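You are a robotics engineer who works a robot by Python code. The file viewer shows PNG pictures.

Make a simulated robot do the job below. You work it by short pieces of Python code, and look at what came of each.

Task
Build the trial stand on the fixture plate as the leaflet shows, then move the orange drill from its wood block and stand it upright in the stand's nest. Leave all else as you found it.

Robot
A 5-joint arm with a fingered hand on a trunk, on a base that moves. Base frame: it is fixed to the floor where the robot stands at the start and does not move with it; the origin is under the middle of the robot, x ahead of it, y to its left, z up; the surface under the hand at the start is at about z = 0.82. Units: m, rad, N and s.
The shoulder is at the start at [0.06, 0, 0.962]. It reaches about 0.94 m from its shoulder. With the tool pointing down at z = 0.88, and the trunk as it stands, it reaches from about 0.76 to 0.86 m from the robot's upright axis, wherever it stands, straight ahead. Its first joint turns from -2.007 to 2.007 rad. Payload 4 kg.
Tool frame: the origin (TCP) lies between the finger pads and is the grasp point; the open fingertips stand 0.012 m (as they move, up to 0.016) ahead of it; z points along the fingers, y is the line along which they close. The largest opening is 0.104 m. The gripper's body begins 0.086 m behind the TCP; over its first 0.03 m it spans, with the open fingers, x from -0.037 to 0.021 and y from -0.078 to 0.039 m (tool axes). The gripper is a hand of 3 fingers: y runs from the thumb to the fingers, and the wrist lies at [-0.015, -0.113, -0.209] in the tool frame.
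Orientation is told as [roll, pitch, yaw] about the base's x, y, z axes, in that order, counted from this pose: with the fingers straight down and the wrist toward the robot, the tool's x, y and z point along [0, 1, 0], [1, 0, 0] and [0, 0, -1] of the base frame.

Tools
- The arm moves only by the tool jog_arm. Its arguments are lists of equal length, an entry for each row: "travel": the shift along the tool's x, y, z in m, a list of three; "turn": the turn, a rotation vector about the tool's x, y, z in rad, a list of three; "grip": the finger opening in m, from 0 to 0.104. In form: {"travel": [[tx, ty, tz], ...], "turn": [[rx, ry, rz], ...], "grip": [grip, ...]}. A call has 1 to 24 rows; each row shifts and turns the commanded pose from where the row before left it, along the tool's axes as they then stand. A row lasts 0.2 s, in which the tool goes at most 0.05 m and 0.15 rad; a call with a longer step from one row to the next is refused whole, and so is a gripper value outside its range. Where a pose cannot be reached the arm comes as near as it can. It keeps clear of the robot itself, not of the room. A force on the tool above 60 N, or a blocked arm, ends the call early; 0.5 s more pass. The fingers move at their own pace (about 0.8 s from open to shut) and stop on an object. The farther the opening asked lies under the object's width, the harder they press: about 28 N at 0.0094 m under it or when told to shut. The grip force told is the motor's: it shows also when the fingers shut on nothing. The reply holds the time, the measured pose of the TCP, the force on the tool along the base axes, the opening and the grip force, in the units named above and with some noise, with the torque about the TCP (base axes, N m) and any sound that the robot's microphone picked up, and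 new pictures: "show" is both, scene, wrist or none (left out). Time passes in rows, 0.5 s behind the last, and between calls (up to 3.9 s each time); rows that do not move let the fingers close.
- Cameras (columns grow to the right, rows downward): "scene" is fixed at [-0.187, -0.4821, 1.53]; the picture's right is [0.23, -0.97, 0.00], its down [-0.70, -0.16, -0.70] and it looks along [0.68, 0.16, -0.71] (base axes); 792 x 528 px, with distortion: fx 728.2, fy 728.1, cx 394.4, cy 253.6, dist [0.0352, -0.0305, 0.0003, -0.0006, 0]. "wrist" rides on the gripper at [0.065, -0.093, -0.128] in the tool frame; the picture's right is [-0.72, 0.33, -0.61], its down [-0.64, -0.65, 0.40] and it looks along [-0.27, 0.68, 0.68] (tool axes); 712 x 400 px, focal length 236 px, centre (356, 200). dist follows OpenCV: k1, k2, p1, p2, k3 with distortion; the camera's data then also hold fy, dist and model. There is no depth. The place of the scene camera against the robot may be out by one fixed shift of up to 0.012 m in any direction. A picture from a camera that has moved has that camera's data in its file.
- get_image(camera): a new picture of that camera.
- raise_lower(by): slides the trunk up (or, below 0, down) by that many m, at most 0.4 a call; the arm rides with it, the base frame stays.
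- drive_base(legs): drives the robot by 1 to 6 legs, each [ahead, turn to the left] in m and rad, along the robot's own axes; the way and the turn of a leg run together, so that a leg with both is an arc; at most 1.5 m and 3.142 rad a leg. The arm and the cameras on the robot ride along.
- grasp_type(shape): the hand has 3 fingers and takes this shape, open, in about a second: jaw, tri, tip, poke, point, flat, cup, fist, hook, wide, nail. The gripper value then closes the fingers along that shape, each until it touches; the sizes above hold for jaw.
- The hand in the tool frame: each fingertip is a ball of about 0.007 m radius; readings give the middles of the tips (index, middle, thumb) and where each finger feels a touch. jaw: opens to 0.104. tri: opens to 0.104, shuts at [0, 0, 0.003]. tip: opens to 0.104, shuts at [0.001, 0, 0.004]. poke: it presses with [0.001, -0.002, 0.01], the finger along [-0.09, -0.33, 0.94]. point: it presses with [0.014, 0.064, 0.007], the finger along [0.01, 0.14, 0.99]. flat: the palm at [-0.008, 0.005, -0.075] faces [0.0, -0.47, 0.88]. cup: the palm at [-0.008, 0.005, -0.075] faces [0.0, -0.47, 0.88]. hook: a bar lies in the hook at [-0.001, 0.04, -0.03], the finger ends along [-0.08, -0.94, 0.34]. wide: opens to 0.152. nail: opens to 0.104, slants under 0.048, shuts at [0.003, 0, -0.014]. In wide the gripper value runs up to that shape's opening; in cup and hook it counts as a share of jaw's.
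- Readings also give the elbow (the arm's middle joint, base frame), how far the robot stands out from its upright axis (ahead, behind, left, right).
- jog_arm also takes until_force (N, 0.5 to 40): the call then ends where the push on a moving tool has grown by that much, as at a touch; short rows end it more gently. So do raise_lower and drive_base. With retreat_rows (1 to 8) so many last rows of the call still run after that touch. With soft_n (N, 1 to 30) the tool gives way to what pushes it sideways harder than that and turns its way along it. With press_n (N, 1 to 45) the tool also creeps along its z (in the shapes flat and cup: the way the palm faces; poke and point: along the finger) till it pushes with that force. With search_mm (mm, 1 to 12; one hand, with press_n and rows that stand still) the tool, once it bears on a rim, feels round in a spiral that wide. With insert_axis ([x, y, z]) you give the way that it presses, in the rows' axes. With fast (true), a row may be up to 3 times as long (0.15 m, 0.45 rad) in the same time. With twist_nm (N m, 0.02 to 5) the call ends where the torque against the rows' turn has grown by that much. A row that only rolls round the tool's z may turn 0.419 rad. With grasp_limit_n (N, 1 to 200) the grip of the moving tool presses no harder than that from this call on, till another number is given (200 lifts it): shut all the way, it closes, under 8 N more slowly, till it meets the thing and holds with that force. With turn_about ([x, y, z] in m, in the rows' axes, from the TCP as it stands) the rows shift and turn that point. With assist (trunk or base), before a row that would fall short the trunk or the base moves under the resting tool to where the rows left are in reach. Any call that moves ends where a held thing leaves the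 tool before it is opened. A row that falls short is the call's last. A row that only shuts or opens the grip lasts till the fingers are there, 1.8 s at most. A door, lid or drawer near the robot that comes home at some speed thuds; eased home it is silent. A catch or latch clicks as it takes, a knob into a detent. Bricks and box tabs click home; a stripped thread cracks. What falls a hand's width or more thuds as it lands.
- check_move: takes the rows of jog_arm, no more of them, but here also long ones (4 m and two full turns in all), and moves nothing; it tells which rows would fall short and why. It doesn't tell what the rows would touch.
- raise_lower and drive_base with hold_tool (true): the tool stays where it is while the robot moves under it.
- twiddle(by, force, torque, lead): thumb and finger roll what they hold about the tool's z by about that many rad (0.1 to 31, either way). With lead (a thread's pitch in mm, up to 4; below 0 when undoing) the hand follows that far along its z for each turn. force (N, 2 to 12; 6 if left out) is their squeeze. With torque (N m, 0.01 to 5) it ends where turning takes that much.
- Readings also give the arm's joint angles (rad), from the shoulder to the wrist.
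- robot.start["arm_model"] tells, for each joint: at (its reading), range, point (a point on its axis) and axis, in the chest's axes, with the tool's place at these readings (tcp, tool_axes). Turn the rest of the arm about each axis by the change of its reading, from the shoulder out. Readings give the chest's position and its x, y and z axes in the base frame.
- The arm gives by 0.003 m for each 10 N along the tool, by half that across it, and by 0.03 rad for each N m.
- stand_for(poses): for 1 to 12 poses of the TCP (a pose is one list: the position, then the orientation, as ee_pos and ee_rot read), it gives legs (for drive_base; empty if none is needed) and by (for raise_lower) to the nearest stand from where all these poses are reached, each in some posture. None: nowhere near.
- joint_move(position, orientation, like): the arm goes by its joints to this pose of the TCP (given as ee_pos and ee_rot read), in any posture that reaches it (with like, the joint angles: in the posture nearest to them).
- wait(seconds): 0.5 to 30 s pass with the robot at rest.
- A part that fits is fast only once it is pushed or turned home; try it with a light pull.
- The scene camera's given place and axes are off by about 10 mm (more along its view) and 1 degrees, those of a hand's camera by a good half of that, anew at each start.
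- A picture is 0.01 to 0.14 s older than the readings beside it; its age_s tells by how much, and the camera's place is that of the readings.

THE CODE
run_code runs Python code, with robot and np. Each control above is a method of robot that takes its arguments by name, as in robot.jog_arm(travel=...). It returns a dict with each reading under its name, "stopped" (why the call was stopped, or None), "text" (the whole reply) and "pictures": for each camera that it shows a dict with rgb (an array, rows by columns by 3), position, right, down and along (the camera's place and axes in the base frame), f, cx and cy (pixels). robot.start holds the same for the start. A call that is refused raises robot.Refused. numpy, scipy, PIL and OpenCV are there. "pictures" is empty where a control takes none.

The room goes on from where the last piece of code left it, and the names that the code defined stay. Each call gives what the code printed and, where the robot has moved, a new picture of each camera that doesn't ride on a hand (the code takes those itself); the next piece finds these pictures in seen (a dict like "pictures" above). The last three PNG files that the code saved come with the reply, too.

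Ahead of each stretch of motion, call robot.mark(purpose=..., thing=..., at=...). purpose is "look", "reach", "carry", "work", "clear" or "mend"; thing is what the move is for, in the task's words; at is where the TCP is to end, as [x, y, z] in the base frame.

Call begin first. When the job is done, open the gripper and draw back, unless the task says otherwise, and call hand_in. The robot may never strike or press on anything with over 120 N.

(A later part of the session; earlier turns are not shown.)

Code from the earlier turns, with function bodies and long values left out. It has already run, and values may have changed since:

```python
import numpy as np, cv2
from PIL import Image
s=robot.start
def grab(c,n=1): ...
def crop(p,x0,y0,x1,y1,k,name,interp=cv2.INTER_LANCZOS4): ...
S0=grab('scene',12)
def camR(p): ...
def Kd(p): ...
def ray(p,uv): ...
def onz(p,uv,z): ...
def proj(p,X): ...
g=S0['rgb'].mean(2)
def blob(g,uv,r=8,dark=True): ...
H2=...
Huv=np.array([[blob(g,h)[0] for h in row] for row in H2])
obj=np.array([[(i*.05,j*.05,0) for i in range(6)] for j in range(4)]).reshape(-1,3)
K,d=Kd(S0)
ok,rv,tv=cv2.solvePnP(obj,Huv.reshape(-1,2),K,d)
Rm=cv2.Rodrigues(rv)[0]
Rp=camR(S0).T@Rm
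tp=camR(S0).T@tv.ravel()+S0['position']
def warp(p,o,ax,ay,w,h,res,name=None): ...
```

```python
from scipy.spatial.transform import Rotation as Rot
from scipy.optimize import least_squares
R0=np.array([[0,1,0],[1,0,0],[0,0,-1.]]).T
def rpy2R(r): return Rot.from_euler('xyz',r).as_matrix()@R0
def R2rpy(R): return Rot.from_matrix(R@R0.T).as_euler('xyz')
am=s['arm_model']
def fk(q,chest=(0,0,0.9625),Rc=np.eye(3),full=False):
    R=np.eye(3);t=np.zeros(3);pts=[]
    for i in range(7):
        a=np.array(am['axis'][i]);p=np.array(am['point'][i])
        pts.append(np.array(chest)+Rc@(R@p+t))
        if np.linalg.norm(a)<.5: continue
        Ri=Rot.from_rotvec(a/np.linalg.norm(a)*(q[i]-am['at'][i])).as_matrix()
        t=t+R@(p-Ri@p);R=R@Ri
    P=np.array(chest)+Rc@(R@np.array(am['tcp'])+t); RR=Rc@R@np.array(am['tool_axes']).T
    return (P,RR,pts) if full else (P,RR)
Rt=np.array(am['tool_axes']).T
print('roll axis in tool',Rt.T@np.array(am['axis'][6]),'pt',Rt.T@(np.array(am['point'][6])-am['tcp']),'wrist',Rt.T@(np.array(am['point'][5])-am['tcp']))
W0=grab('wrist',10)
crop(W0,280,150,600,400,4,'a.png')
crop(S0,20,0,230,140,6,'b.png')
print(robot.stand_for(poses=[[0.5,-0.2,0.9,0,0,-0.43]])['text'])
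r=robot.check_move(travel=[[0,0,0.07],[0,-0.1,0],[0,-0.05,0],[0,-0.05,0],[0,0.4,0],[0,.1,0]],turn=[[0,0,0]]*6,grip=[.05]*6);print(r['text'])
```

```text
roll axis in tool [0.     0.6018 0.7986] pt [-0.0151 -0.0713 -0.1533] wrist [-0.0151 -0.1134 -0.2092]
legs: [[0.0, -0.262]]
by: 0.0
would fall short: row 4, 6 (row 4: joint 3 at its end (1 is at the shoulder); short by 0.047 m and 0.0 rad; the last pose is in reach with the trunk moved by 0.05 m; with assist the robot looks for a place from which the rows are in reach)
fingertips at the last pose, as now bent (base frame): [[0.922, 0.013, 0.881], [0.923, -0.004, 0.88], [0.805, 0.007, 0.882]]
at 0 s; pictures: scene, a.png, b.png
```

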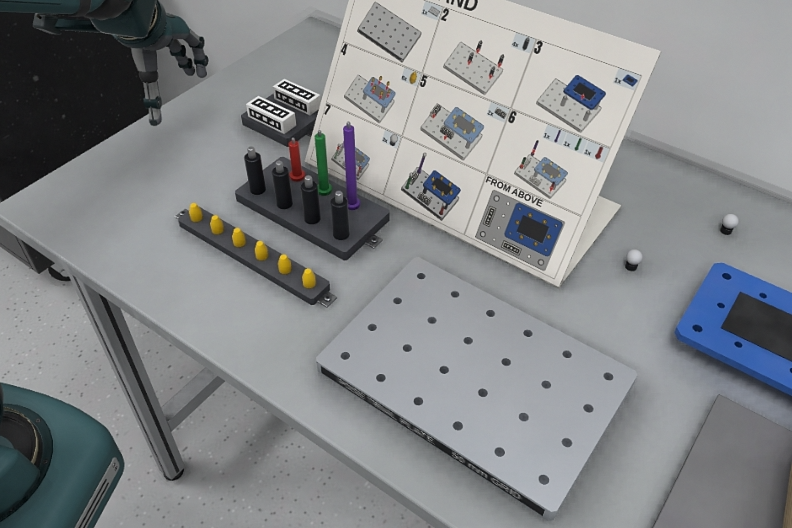

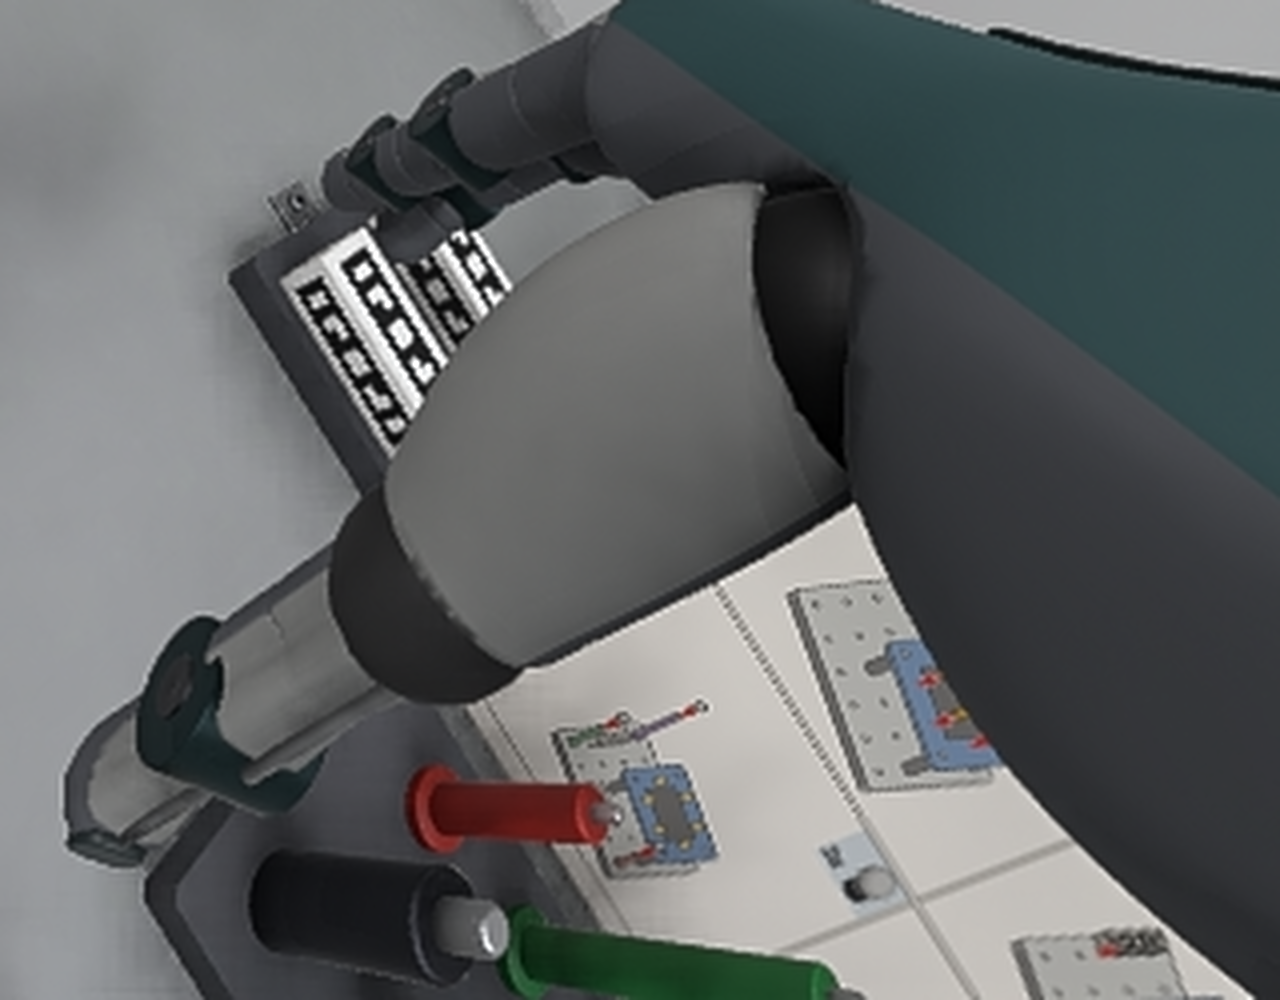

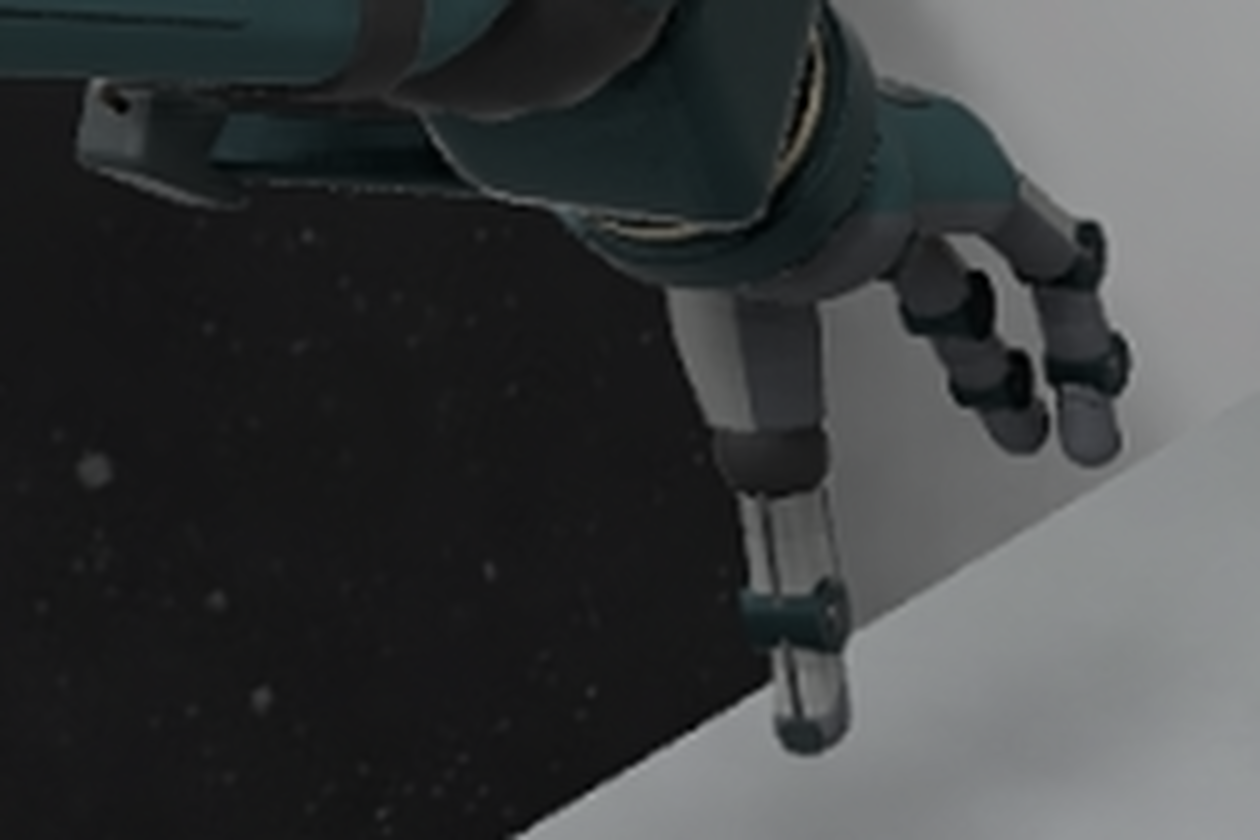

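```python
crop(W0,400,310,520,390,11,'a.png')
P0=np.array([0.5643,0.0086,0.9542]);
tips=np.array(s['fingertips'])@Rt.T+P0
print(proj(S0,tips),proj(W0,tips))
def gridcrop(p,x0,y0,x1,y1,k,name,pts=None,step=10,gam=1.0,lines=None):
    im=p['rgb'][y0:y1,x0:x1].astype(np.float32)
    im=255*(np.clip(im,0,255)/255)**gam
    im=np.clip(cv2.resize(im,None,fx=k,fy=k,interpolation=cv2.INTER_CUBIC),0,255).astype(np.uint8).copy()
    f=lambda u,v:(int(round((u-x0+.5)*k-.5)),int(round((v-y0+.5)*k-.5)))
    if step:
      for u in range(-(-x0//step)*step,x1,step):
        a=f(u,y0); cv2.line(im,(a[0],0),(a[0],8),(255,255,0),1); cv2.putText(im,str(u),(a[0]-12,22),0,.4,(255,255,0),1)
      for v in range(-(-y0//step)*step,y1,step):
        a=f(x0,v); cv2.line(im,(0,a[1]),(8,a[1]),(255,255,0),1); cv2.putText(im,str(v),(10,a[1]+4),0,.4,(255,255,0),1)
    if pts is not None:
        for u,v in np.reshape(pts,(-1,2)):
            if abs(u)<5000 and abs(v)<5000: cv2.drawMarker(im,f(u,v),(255,0,255),cv2.MARKER_CROSS,9,1)
    if lines is not None:
        for L in lines:
            cv2.polylines(im,[np.array([f(u,v) for u,v in np.clip(L,-3000,3000)],np.int32)],False,(0,255,255),1,cv2.LINE_AA)
    if name: Image.fromarray(im).save(name)
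    return im
gridcrop(S0,130,40,220,135,10,'b.png',proj(S0,tips),gam=.7);
gridcrop(W0,285,165,425,375,5,'c.png',proj(W0,tips),gam=.7);
```

```text
[[183.1868  86.7822]
 [194.6033  88.8706]
 [149.5162 134.7786]] [[367.2479 189.8678]
 [379.9046 202.5638]
 [315.1708 329.5036]]
at 0 s; pictures: a.png, b.png, c.png
```

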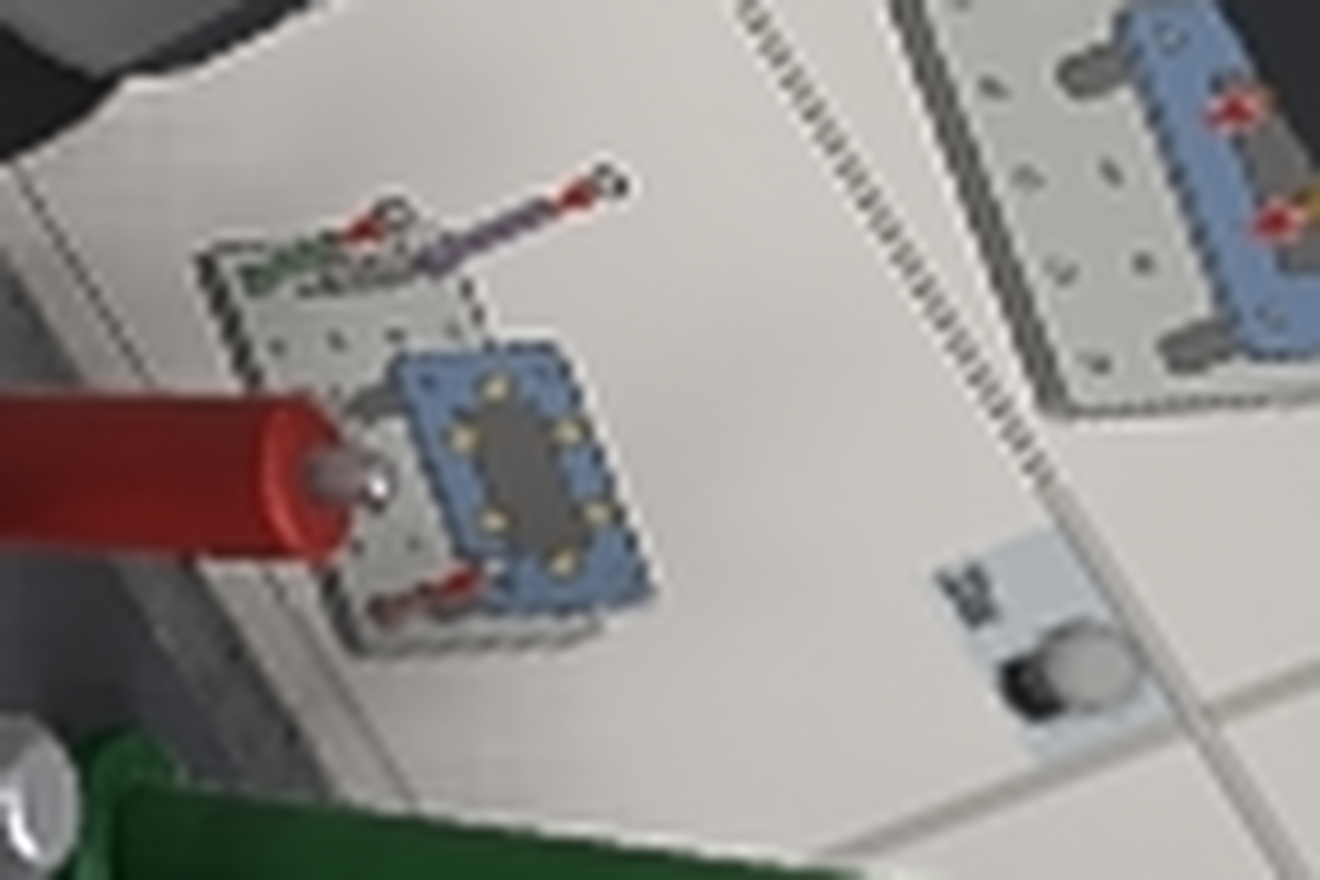

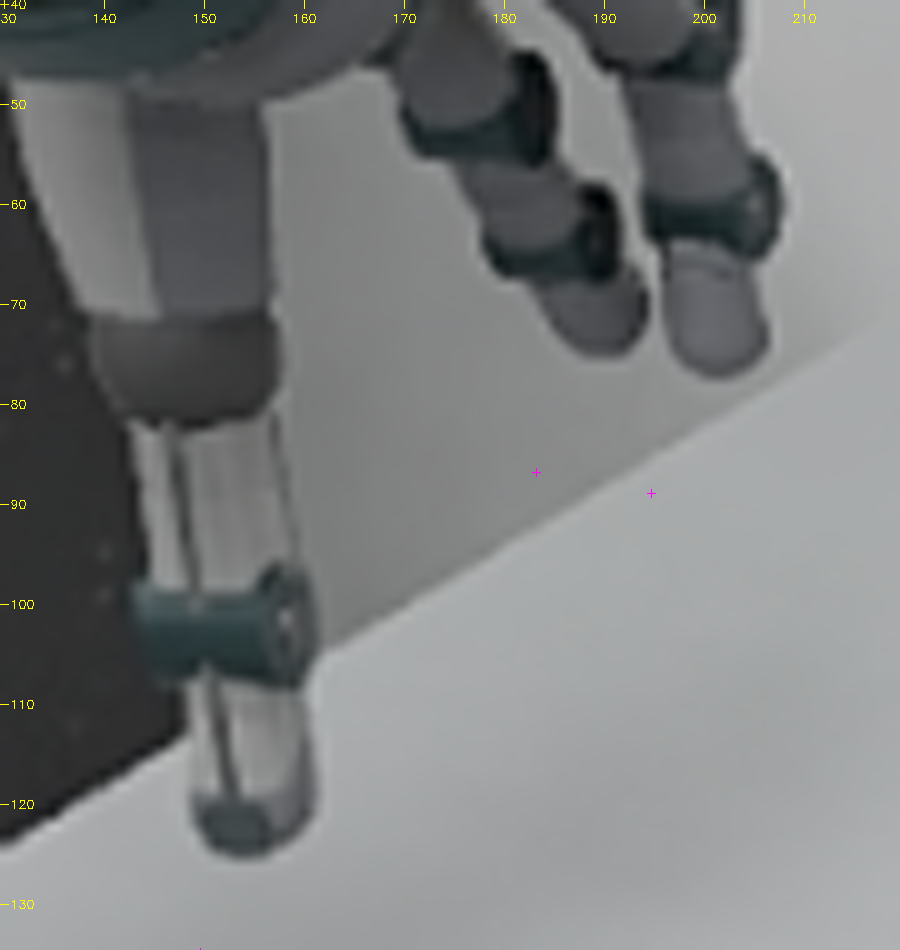

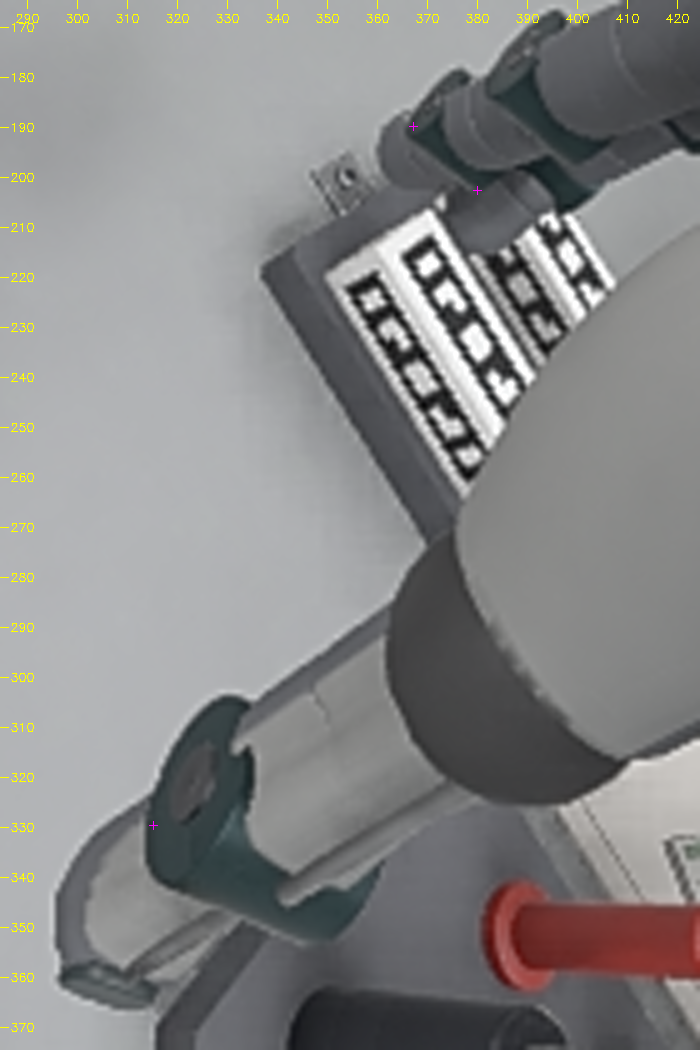

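```python
gridcrop(S0,230,115,395,265,8,'a.png',gam=.6);
gridcrop(S0,235,70,335,150,12,'b.png',gam=.8);
gridcrop(W0,305,330,505,400,7,'c.png',gam=.6);
```

```text
at 0 s; pictures: a.png, b.png, c.png
```

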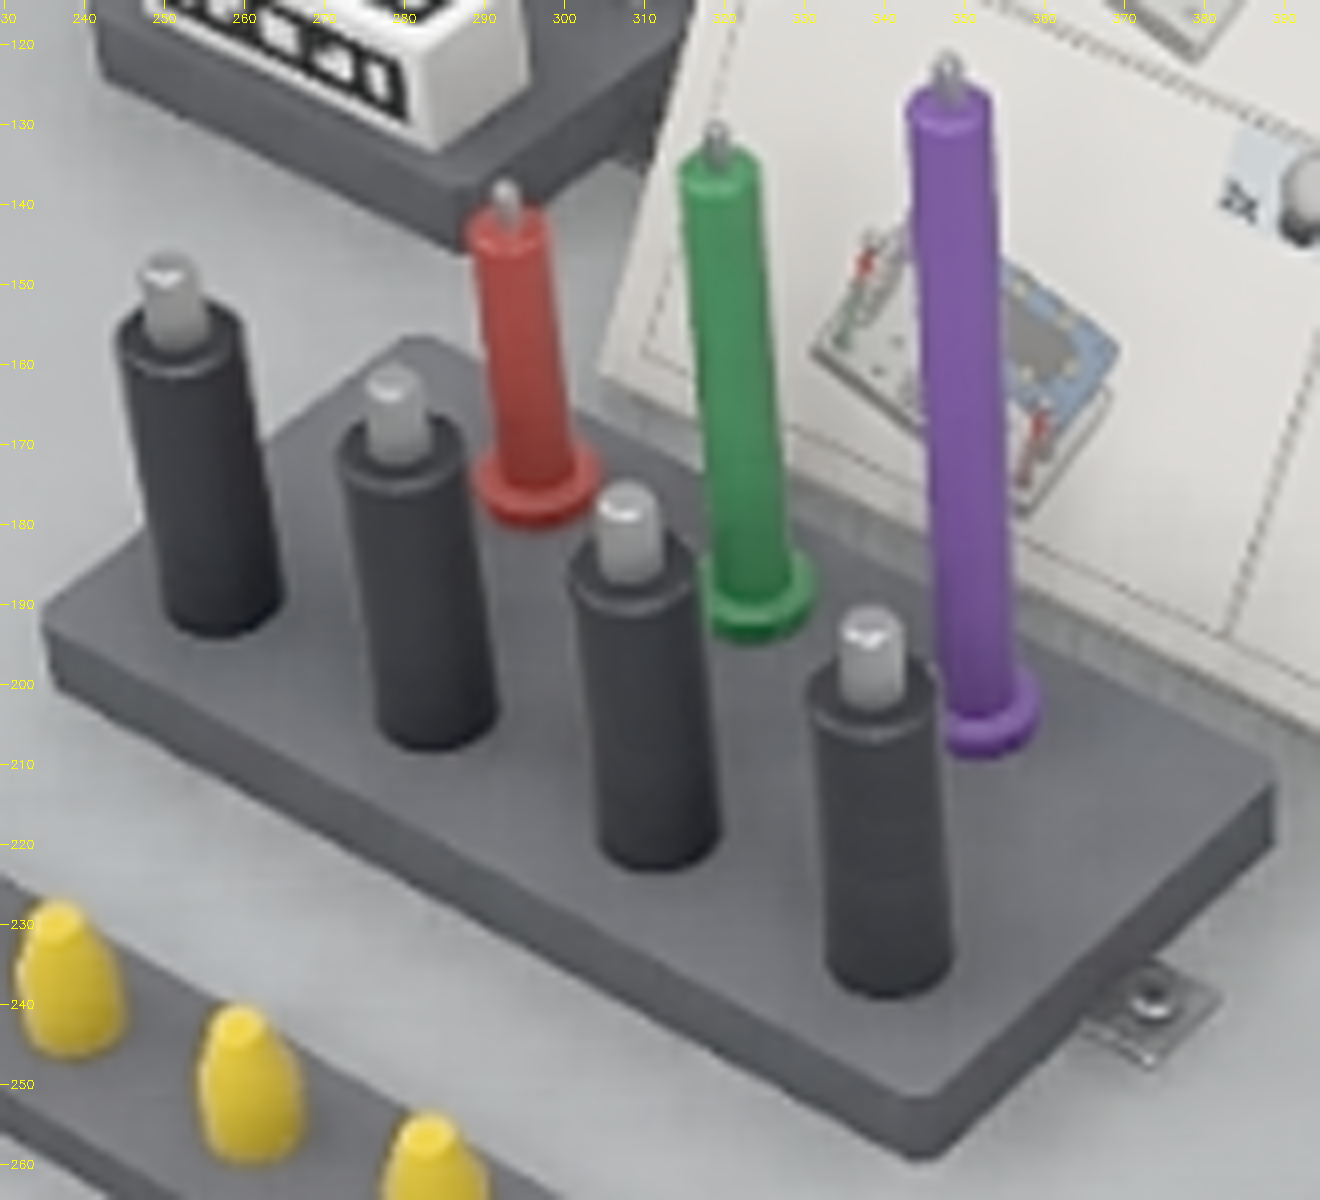

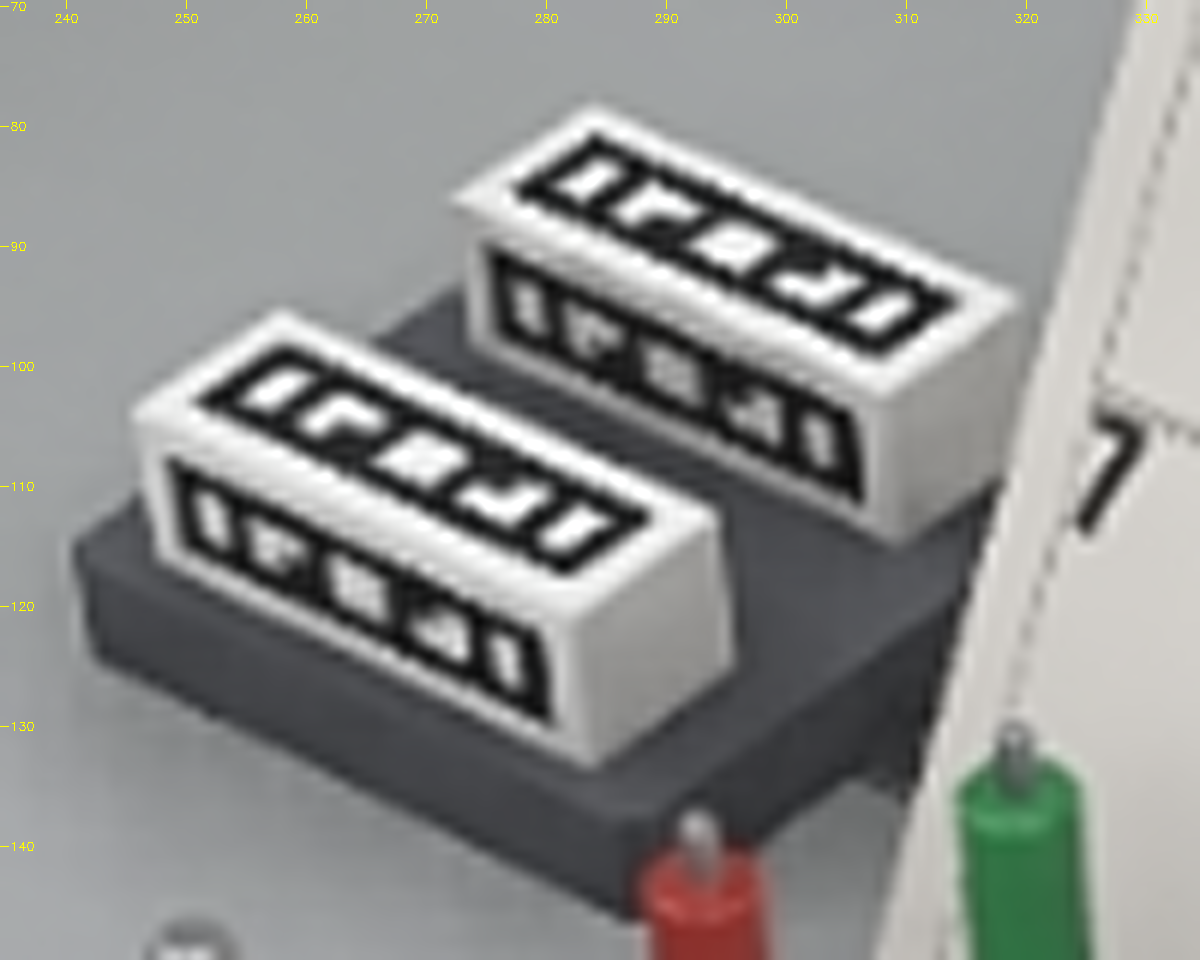

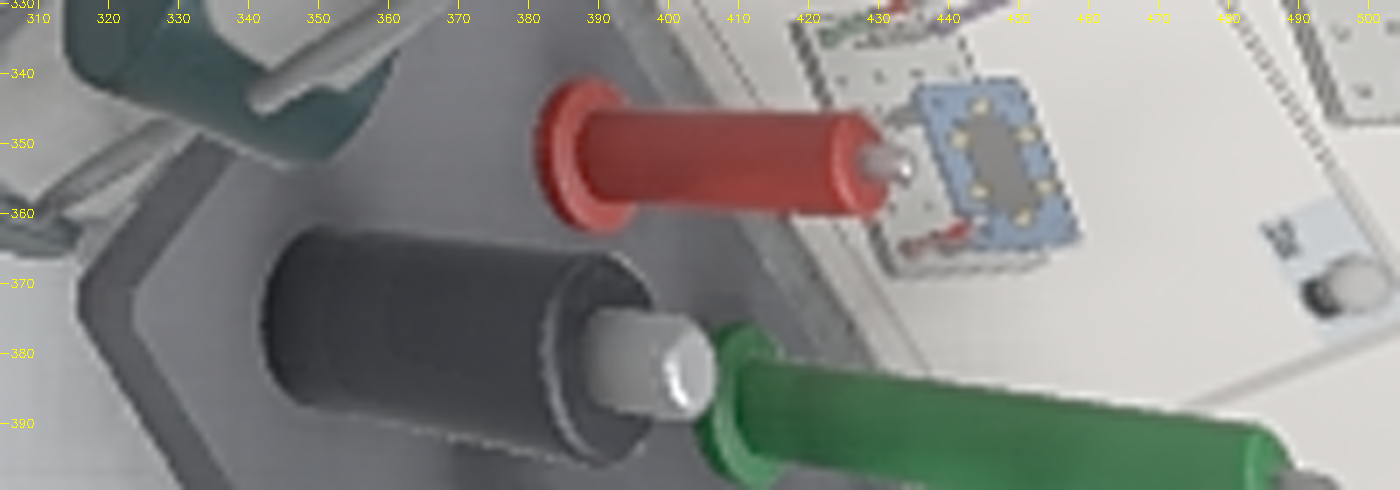

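```python
ST=dict(S0); ST['position']=-Rm.T@tv.ravel(); ST['right'],ST['down'],ST['along']=Rm
print(ST['position'])
def cp(x0,y0,k): return lambda x,y: np.array([x0+(x+.5)/k-.5,y0+(y+.5)/k-.5])
A=cp(230,115,8); B=cp(235,70,12); C=cp(305,330,7)
def height(p,uv,xy):
    v=ray(p,uv)[0]; o=np.array(p['position']); t=((np.array(xy)[:2]-o[:2])@v[:2])/(v[:2]@v[:2]); q=o+t*v; return q[2],np.linalg.norm(q[:2]-np.array(xy)[:2])
for z in (0,.004):
  print('z',z)
  for b,t,pn in [((222,600),(180,334),(168,270)),((436,712),(404,451),(396,383)),((659,834),(635,570),(629,499)),((889,957),(873,697),(872,626)),
               ((537,488),(508,228),(505,190)),((753,600),(719,168),(716,132)),((979,712),(949,107),(947,63))]:
    P=onz(ST,A(*b),z); print(P,np.round(height(ST,A(*t),P),4),np.round(height(ST,A(*pn),P),4))
  P=onz(ST,A(922,1100),z); print('rack corner',P,height(ST,A(924,1162),P))
  for b,t in [((592,770),(578,620)),((160,558),(130,412)),((738,662),(720,515)),((898,550),(886,398))]:
    P=onz(ST,B(*b),z); print('marker',P,height(ST,B(*t),P))
  for b,t in [((75,1026),(58,914)),((252,1130),(239,1020))]:
    P=onz(ST,A(*b),z); print('yellow',P,height(ST,A(*t),P))
print('post dia',np.linalg.norm(onz(ST,A(826,957),0)-onz(ST,A(952,957),0)),'pin',np.linalg.norm(onz(ST,A(839,650),.07)-onz(ST,A(905,650),.07)),'rod',np.linalg.norm(onz(ST,A(908,107),.13)-onz(ST,A(991,107),.13)),'yel',np.linalg.norm(onz(ST,A(200,1100),0)-onz(ST,A(304,1100),0)))
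gridcrop(S0,170,195,345,315,8,'a.png',gam=.8);
gridcrop(S0,610,200,792,400,6,'b.png',gam=.8);
```

```text
[ 0.3261 -0.3621  0.6705]
z 0
[-0.2741  0.1478  0.    ] [0.0584 0.0006] [0.0718 0.0004]
[-0.225   0.1483  0.    ] [0.0573 0.0006] [0.0714 0.0008]
[-0.1749  0.1479  0.    ] [0.0579 0.0005] [0.0727 0.0007]
[-0.1257  0.1479  0.    ] [0.0572 0.0001] [0.0719 0.0007]
[-0.2503  0.2029  0.    ] [0.0574 0.0002] [0.0654 0.0005]
[-0.2003  0.2026 -0.    ] [0.0927 0.0003] [0.0999 0.0003]
[-0.1508  0.2034  0.    ] [0.1263 0.0003] [0.1345 0.0003]
rack corner [-0.101   0.1258  0.    ] (np.float64(-0.014406544217905659), np.float64(0.00027188854176900354))
marker [-0.3303  0.265   0.    ] (np.float64(0.022806113989789822), np.float64(0.00061398359952735))
marker [-0.405   0.2652  0.    ] (np.float64(0.022485165687388897), np.float64(0.0006769165475778062))
marker [-0.3307  0.293   0.    ] (np.float64(0.02252601358016304), np.float64(0.00021227911054993366))
marker [-0.3302  0.3236  0.    ] (np.float64(0.023325232903340543), np.float64(0.00028050794825867627))
yellow [-0.221   0.0577  0.    ] (np.float64(0.024923521584148456), np.float64(0.0009606828833129931))
yellow [-0.1822  0.0576  0.    ] (np.float64(0.0245336143511089), np.float64(0.0010267539141383874))
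z 0.004
[-0.2705  0.1447  0.004 ] [0.062  0.0006] [0.0753 0.0004]
[-0.2217  0.1453  0.004 ] [0.0609 0.0006] [0.075  0.0008]
[-0.1719  0.1448  0.004 ] [0.0616 0.0005] [0.0762 0.0007]
[-0.123   0.1449  0.004 ] [0.0608 0.0001] [0.0754 0.0006]
[-0.2468  0.1996  0.004 ] [0.0611 0.0002] [0.069  0.0005]
[-0.1971  0.1993  0.004 ] [0.0962 0.0003] [0.1033 0.0003]
[-0.148  0.2    0.004] [0.1295 0.0003] [0.1377 0.0002]
rack corner [-0.0985  0.1229  0.004 ] (np.float64(-0.010320602551364244), np.float64(0.00027026660148693))
marker [-0.3264  0.2612  0.004 ] (np.float64(0.02667006502384972), np.float64(0.0006103209047842906))
marker [-0.4007  0.2615  0.004 ] (np.float64(0.02635103132578176), np.float64(0.0006728784288361195))
marker [-0.3268  0.2891  0.004 ] (np.float64(0.026391635542076353), np.float64(0.0002110127679589348))
marker [-0.3262  0.3195  0.004 ] (np.float64(0.027186087154168592), np.float64(0.0002788345892498509))
yellow [-0.2177  0.0552  0.004 ] (np.float64(0.028774841307419696), np.float64(0.0009549519677817623))
yellow [-0.1791  0.0551  0.004 ] (np.float64(0.02838726005047132), np.float64(0.0010206288545005489))
post dia 0.020580581751348817 pin 0.010179397696154143 rod 0.012751562880013414 yel 0.016495917170119168
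at 0 s; pictures: a.png, b.png
```

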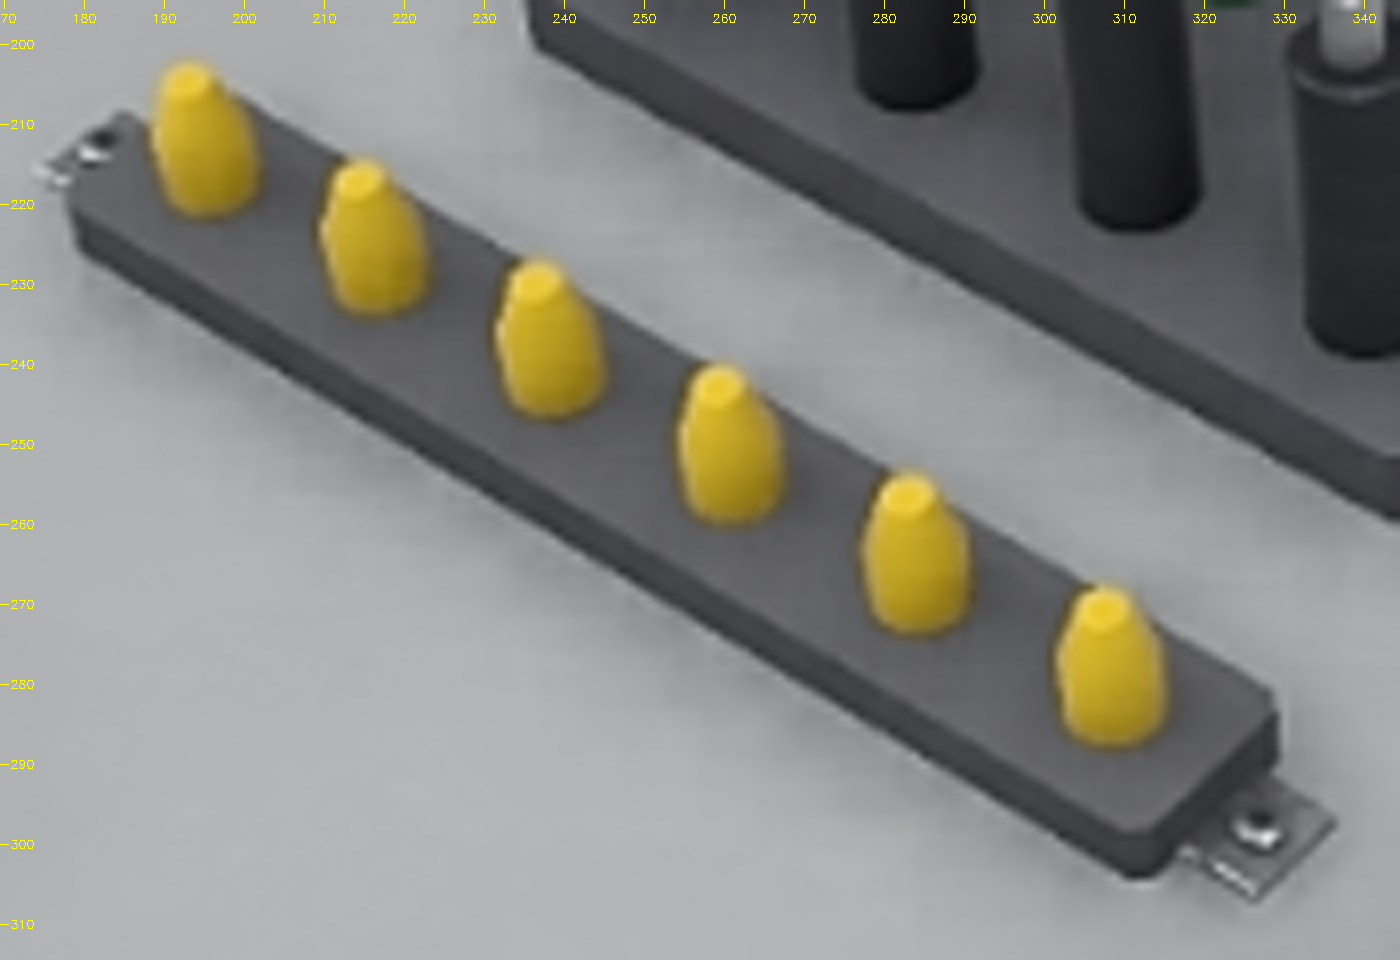

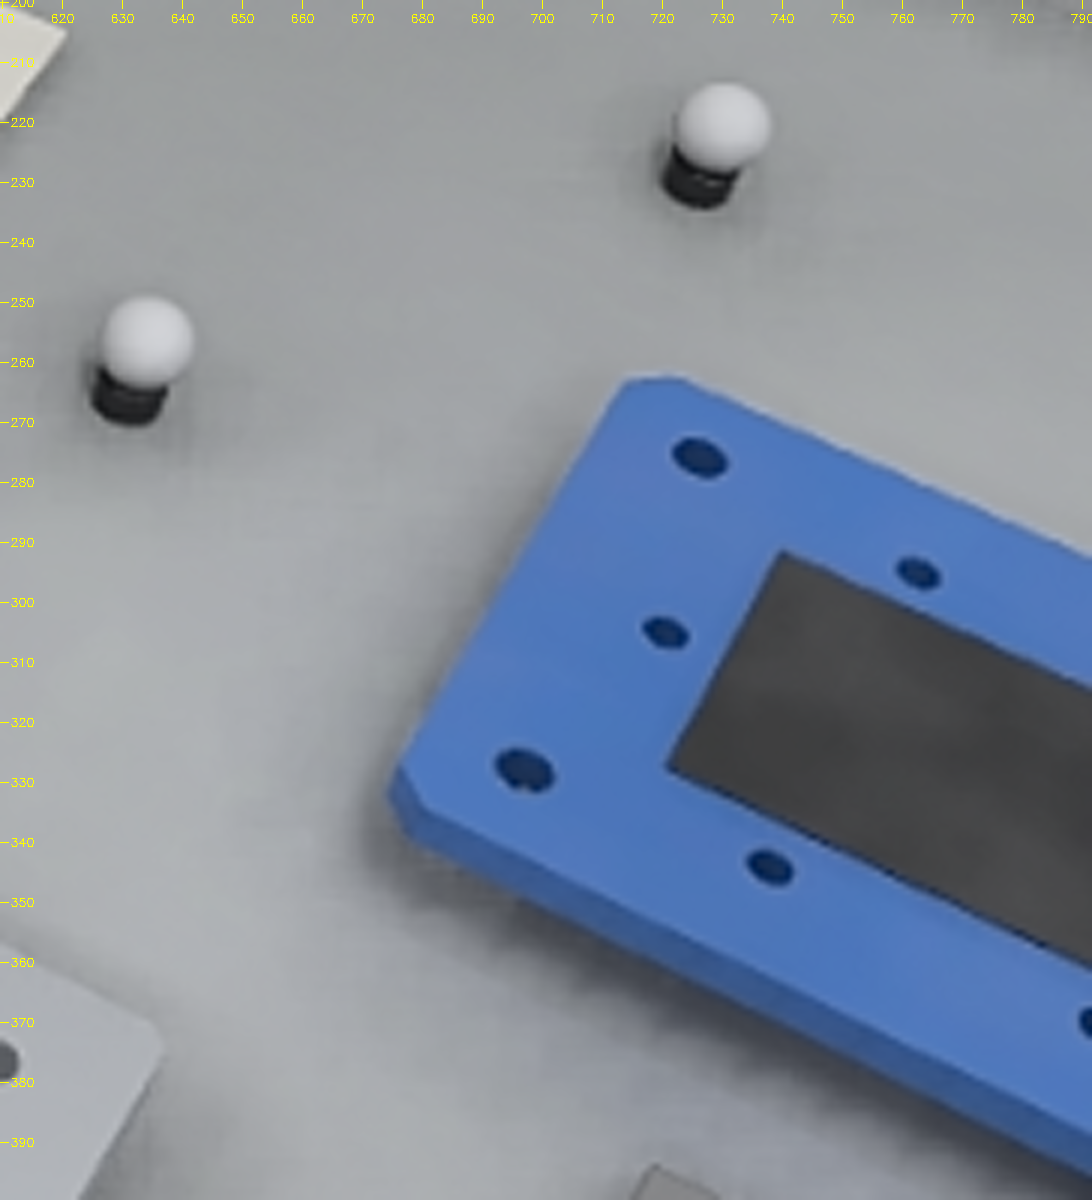

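```python
for i in range(4):
    p=robot.get_image(camera='wrist')['pictures']['wrist']; print(p['position'],p['right'],p['along'])
print(Rt.T@(W0['position']-P0), camR(W0)@Rt)
gridcrop(W0,330,180,420,275,12,'a.png',gam=.8);
gridcrop(W0,285,295,375,385,12,'b.png',gam=.8);
Lf={}
for n,uv in [('FL',(305,162.5)),('FR',(559,286)),('BR',(621,206))]: Lf[n]=onz(ST,uv,-.02); print(n,Lf[n])
v=ray(ST,(660.5,51))[0];o=ST['position'];t=(Lf['FR'][0]-o[0])/v[0];print('top right',o+t*v)
for uv in [(0,218),(450,524),(315,14),(790,207),(719,395),(655,527),(632,266),(726.5,230)]: print(uv,onz(ST,uv,-.02))
for uv in [(172,470),(60,400),(120,462),(20,390)]: print('floor',uv,onz(ST,uv,-.84),onz(ST,uv,-.6))
```

```text
[0.4705 0.0745 1.0833] [ 0.3208 -0.7172  0.6188] [ 0.6825 -0.2779 -0.676 ]
[0.4705 0.0745 1.0833] [ 0.3208 -0.7172  0.6188] [ 0.6825 -0.2779 -0.676 ]
[0.4705 0.0745 1.0833] [ 0.3208 -0.7172  0.6188] [ 0.6825 -0.2779 -0.676 ]
[0.4705 0.0745 1.0833] [ 0.3208 -0.7172  0.6188] [ 0.6825 -0.2779 -0.676 ]
[ 0.0647 -0.0941 -0.1295] [[-0.7195  0.3238 -0.6146]
 [-0.6396 -0.654   0.4041]
 [-0.271   0.6837  0.6776]]
FL [-0.2774  0.2498 -0.02  ]
FR [ 0.1407  0.2546 -0.02  ]
BR [ 0.1416  0.4409 -0.02  ]
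top right [0.1407 0.4009 0.2418]
(0, 218) [-0.5301 -0.0874 -0.02  ]
(450, 524) [ 0.1968 -0.084  -0.02  ]
(315, 14) [-0.5543  0.5992 -0.02  ]
(790, 207) [ 0.3322  0.5792 -0.02  ]
(719, 395) [ 0.357   0.2152 -0.02  ]
(655, 527) [ 0.3575  0.031  -0.02  ]
(632, 266) [ 0.2007  0.3418 -0.02  ]
(726.5, 230) [ 0.2764  0.4807 -0.02  ]
floor (172, 470) [-0.5227 -0.0154 -0.84  ] [-0.3878 -0.0705 -0.6   ]
floor (60, 400) [-0.8741 -0.0484 -0.84  ] [-0.6834 -0.0983 -0.6   ]
floor (120, 462) [-0.6308 -0.0701 -0.84  ] [-0.4788 -0.1165 -0.6   ]
floor (20, 390) [-0.9747 -0.0871 -0.84  ] [-0.768  -0.1308 -0.6   ]
at 0 s; pictures: a.png, b.png
```

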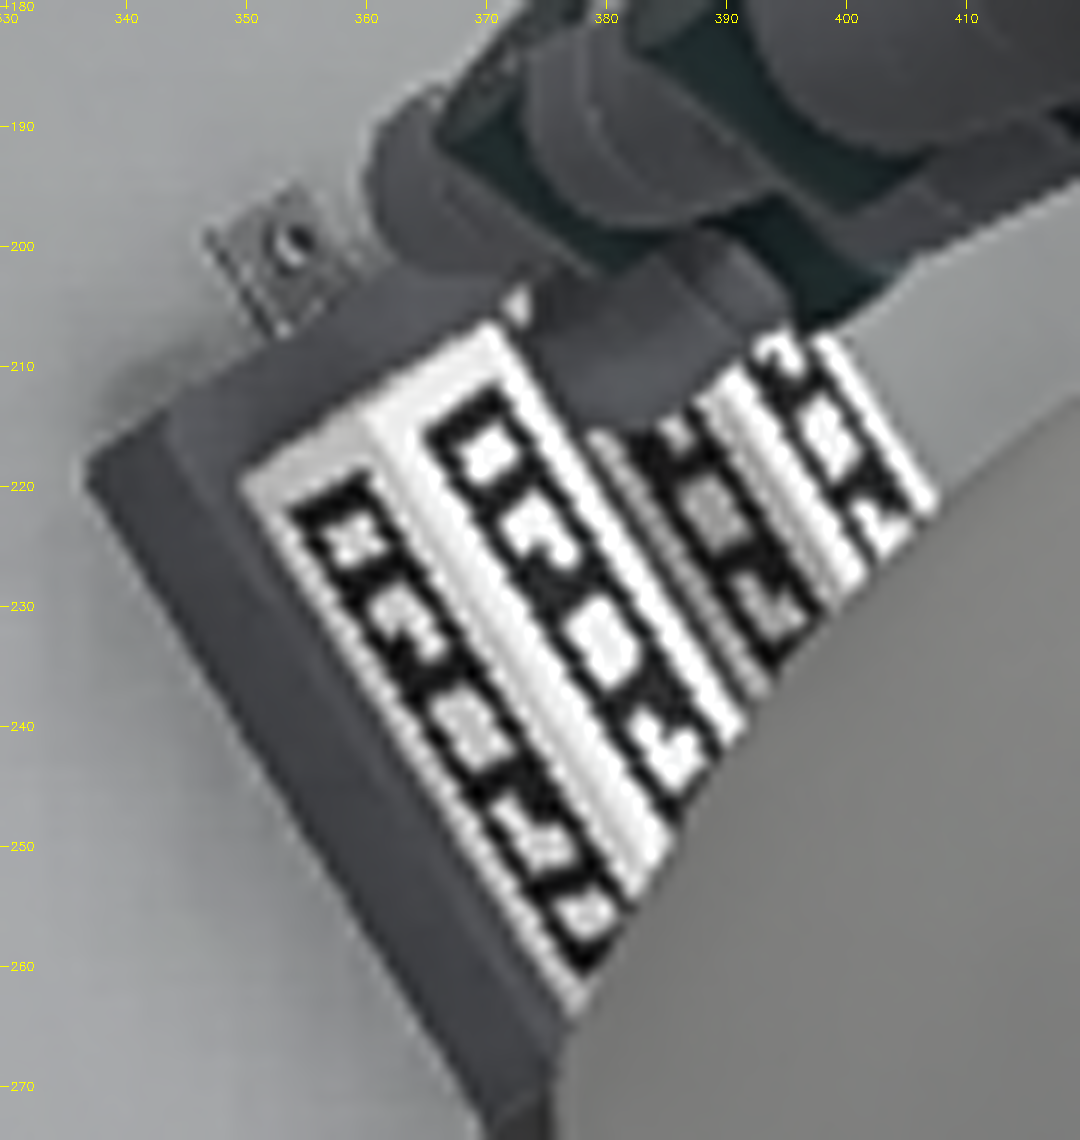

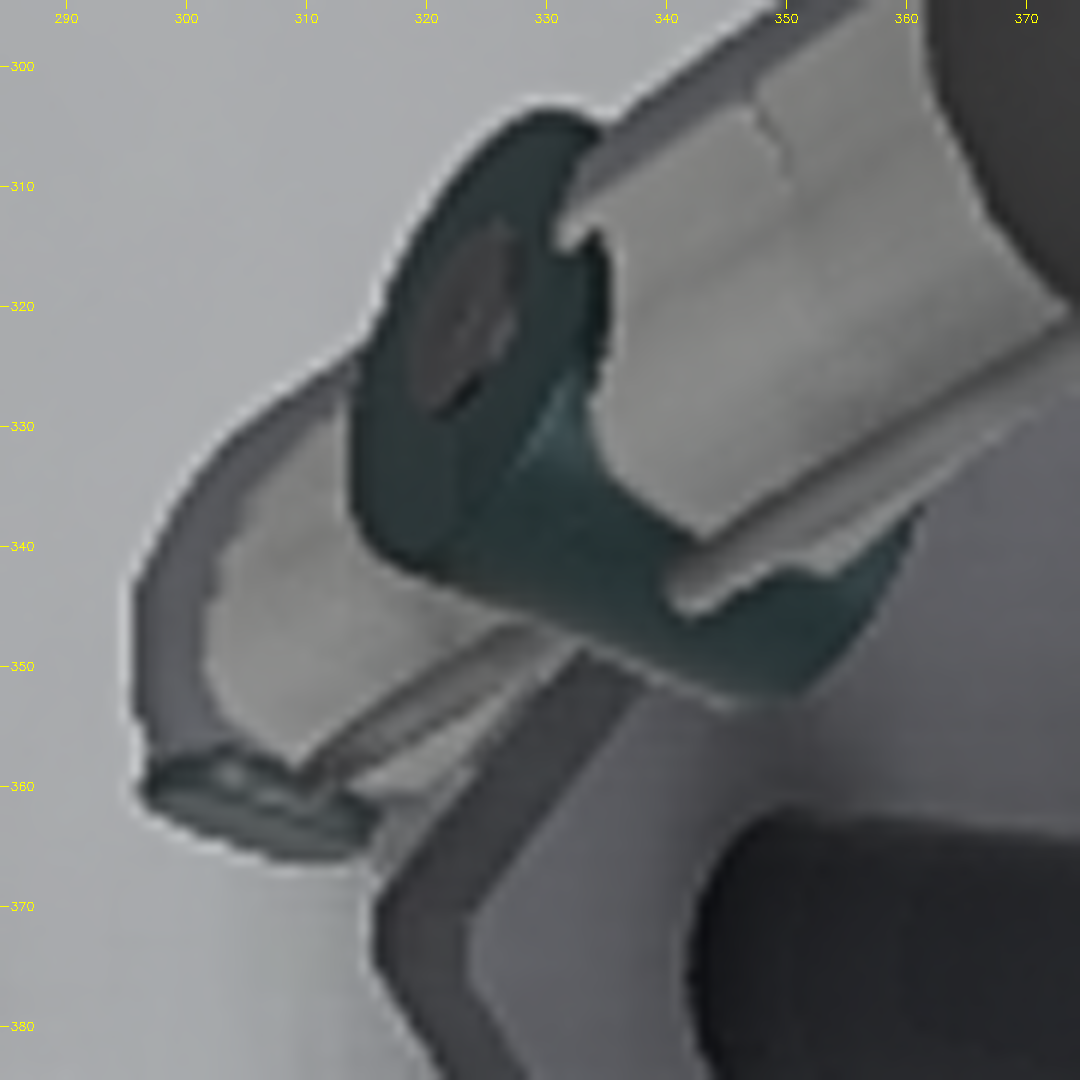

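```python
D=cp(330,180,12)
CT=Rt.T@(W0['position']-P0); CR=camR(W0)@Rt   # nominal camera in tool frame
def toolpose(w):
    U,_,V=np.linalg.svd(camR(w).T@CR); R=U@V
    return np.array(w['position'])-R@CT,R
def Rz(a): return Rot.from_euler('z',a).as_matrix()
def setcam(p,pos,Rc):
    q=dict(p); q['position']=np.array(pos); q['right'],q['down'],q['along']=Rc; return q
def wcam(w,m):
    P,R=toolpose(w); return setcam(w,P+R@(CT+m[:3]),Rot.from_rotvec(m[3:]).as_matrix()@CR@R.T)
def T2B(X,t): return np.array(X)@Rz(t[3]).T+t[:3]
def B2T(X,t): return (np.array(X)-t[:3])@Rz(t[3])
def camT(p,t): return setcam(p,B2T(p['position'],t),camR(p)@Rz(t[3]))
def camB(p,t): return setcam(p,T2B(p['position'],t),camR(p)@Rz(t[3]).T)
LM=[(A(168,270),C(686,366),.069),(A(180,334),C(598,358),.055),(A(505,190),C(905,163),.06),(A(508,228),C(860,163),.053),(A(537,478),C(595,157),-.002),
(B(420,458),D(600,640),.018),(B(355,588),D(470,730),.006),(B(268,385),D(483,455),.018),(B(732,245),D(828,435),.018),(B(672,372),D(710,512),.006),(B(505,660),D(587,915),.006)]
tipS=np.array([(189.7,70.5),(201.2,72.3),(155,119)]);tipW=np.array([(367,194.7),(381,208),(310.5,346)])
def res(x,v=False):
    t=x[:4];m=x[4:10];zs=x[10:]
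    w=camT(wcam(W0,m),t);r=[]
    X=np.array([onz(ST,l[0],z) for l,z in zip(LM,zs)])
    r+=list((proj(w,X)-np.array([l[1] for l in LM])).ravel()/.6)
    r+=list((zs-np.array([l[2] for l in LM]))/.005)
    r+=[(zs[5]-zs[7])/.0003,(zs[5]-zs[8])/.0003,(zs[6]-zs[9])/.0003,(zs[6]-zs[10])/.0003]
    tt=B2T(tips,t)
    r+=list((proj(ST,tt)-tipS).ravel()/.7)+list(((proj(w,tt)-tipW)/np.array([1,1,2.5])[:,None]).ravel())
    r+=list(m[:3]/.005)+list(m[3:]/.008)
    r+=list((T2B(ST['position'],t)-S0['position'])/.015)+[(t[3]-np.arctan2(Rp[1,0],Rp[0,0]))/.015]
    return np.array(r)
x0=np.r_[tp,np.arctan2(Rp[1,0],Rp[0,0]),np.zeros(6),[l[2] for l in LM]]
f=least_squares(res,x0);print(f.x,f.fun.round(1));print(np.sqrt(np.diag(np.linalg.inv(f.jac.T@f.jac))))
TT=f.x[:4].copy();MM=f.x[4:10].copy()
print(T2B(ST['position'],TT)-S0['position'])
```

```text
[ 0.2788 -0.3047  0.843  -1.9671  0.0004  0.007   0.0038 -0.0071 -0.0049  0.0064  0.0665  0.0531  0.061   0.0531 -0.0019  0.0184  0.0062  0.0185
  0.0184  0.0062  0.0062] [-0.7  0.4  1.2 -0.6 -0.   0.  -0.1  0.  -0.   0.   0.4  0.4 -0.3 -0.3 -0.1 -0.8  0.   0.1  0.5 -0.  -0.   0.2 -0.5 -0.4  0.2  0.   0.   0.1  0.
  0.1  0.1  0.   0.  -0.3  0.1  0.1  0.1 -0.2 -0.5  0.   0.2  0.6 -0.8 -0.1  0.4 -1.1  0.2  0.2 -0.1  0.1  1.4  0.8 -0.9 -0.6  0.8  0.4  1.1 -1.1
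  0.4]
[0.0023 0.0025 0.0016 0.0062 0.0014 0.0012 0.0016 0.006  0.0048 0.0049 0.0015 0.0016 0.0015 0.0015 0.0017 0.0015 0.0015 0.0015 0.0015 0.0015 0.0015]
[ 0.0059  0.0163 -0.0164]
at 0 s; pictures: none, as the robot has not moved
```

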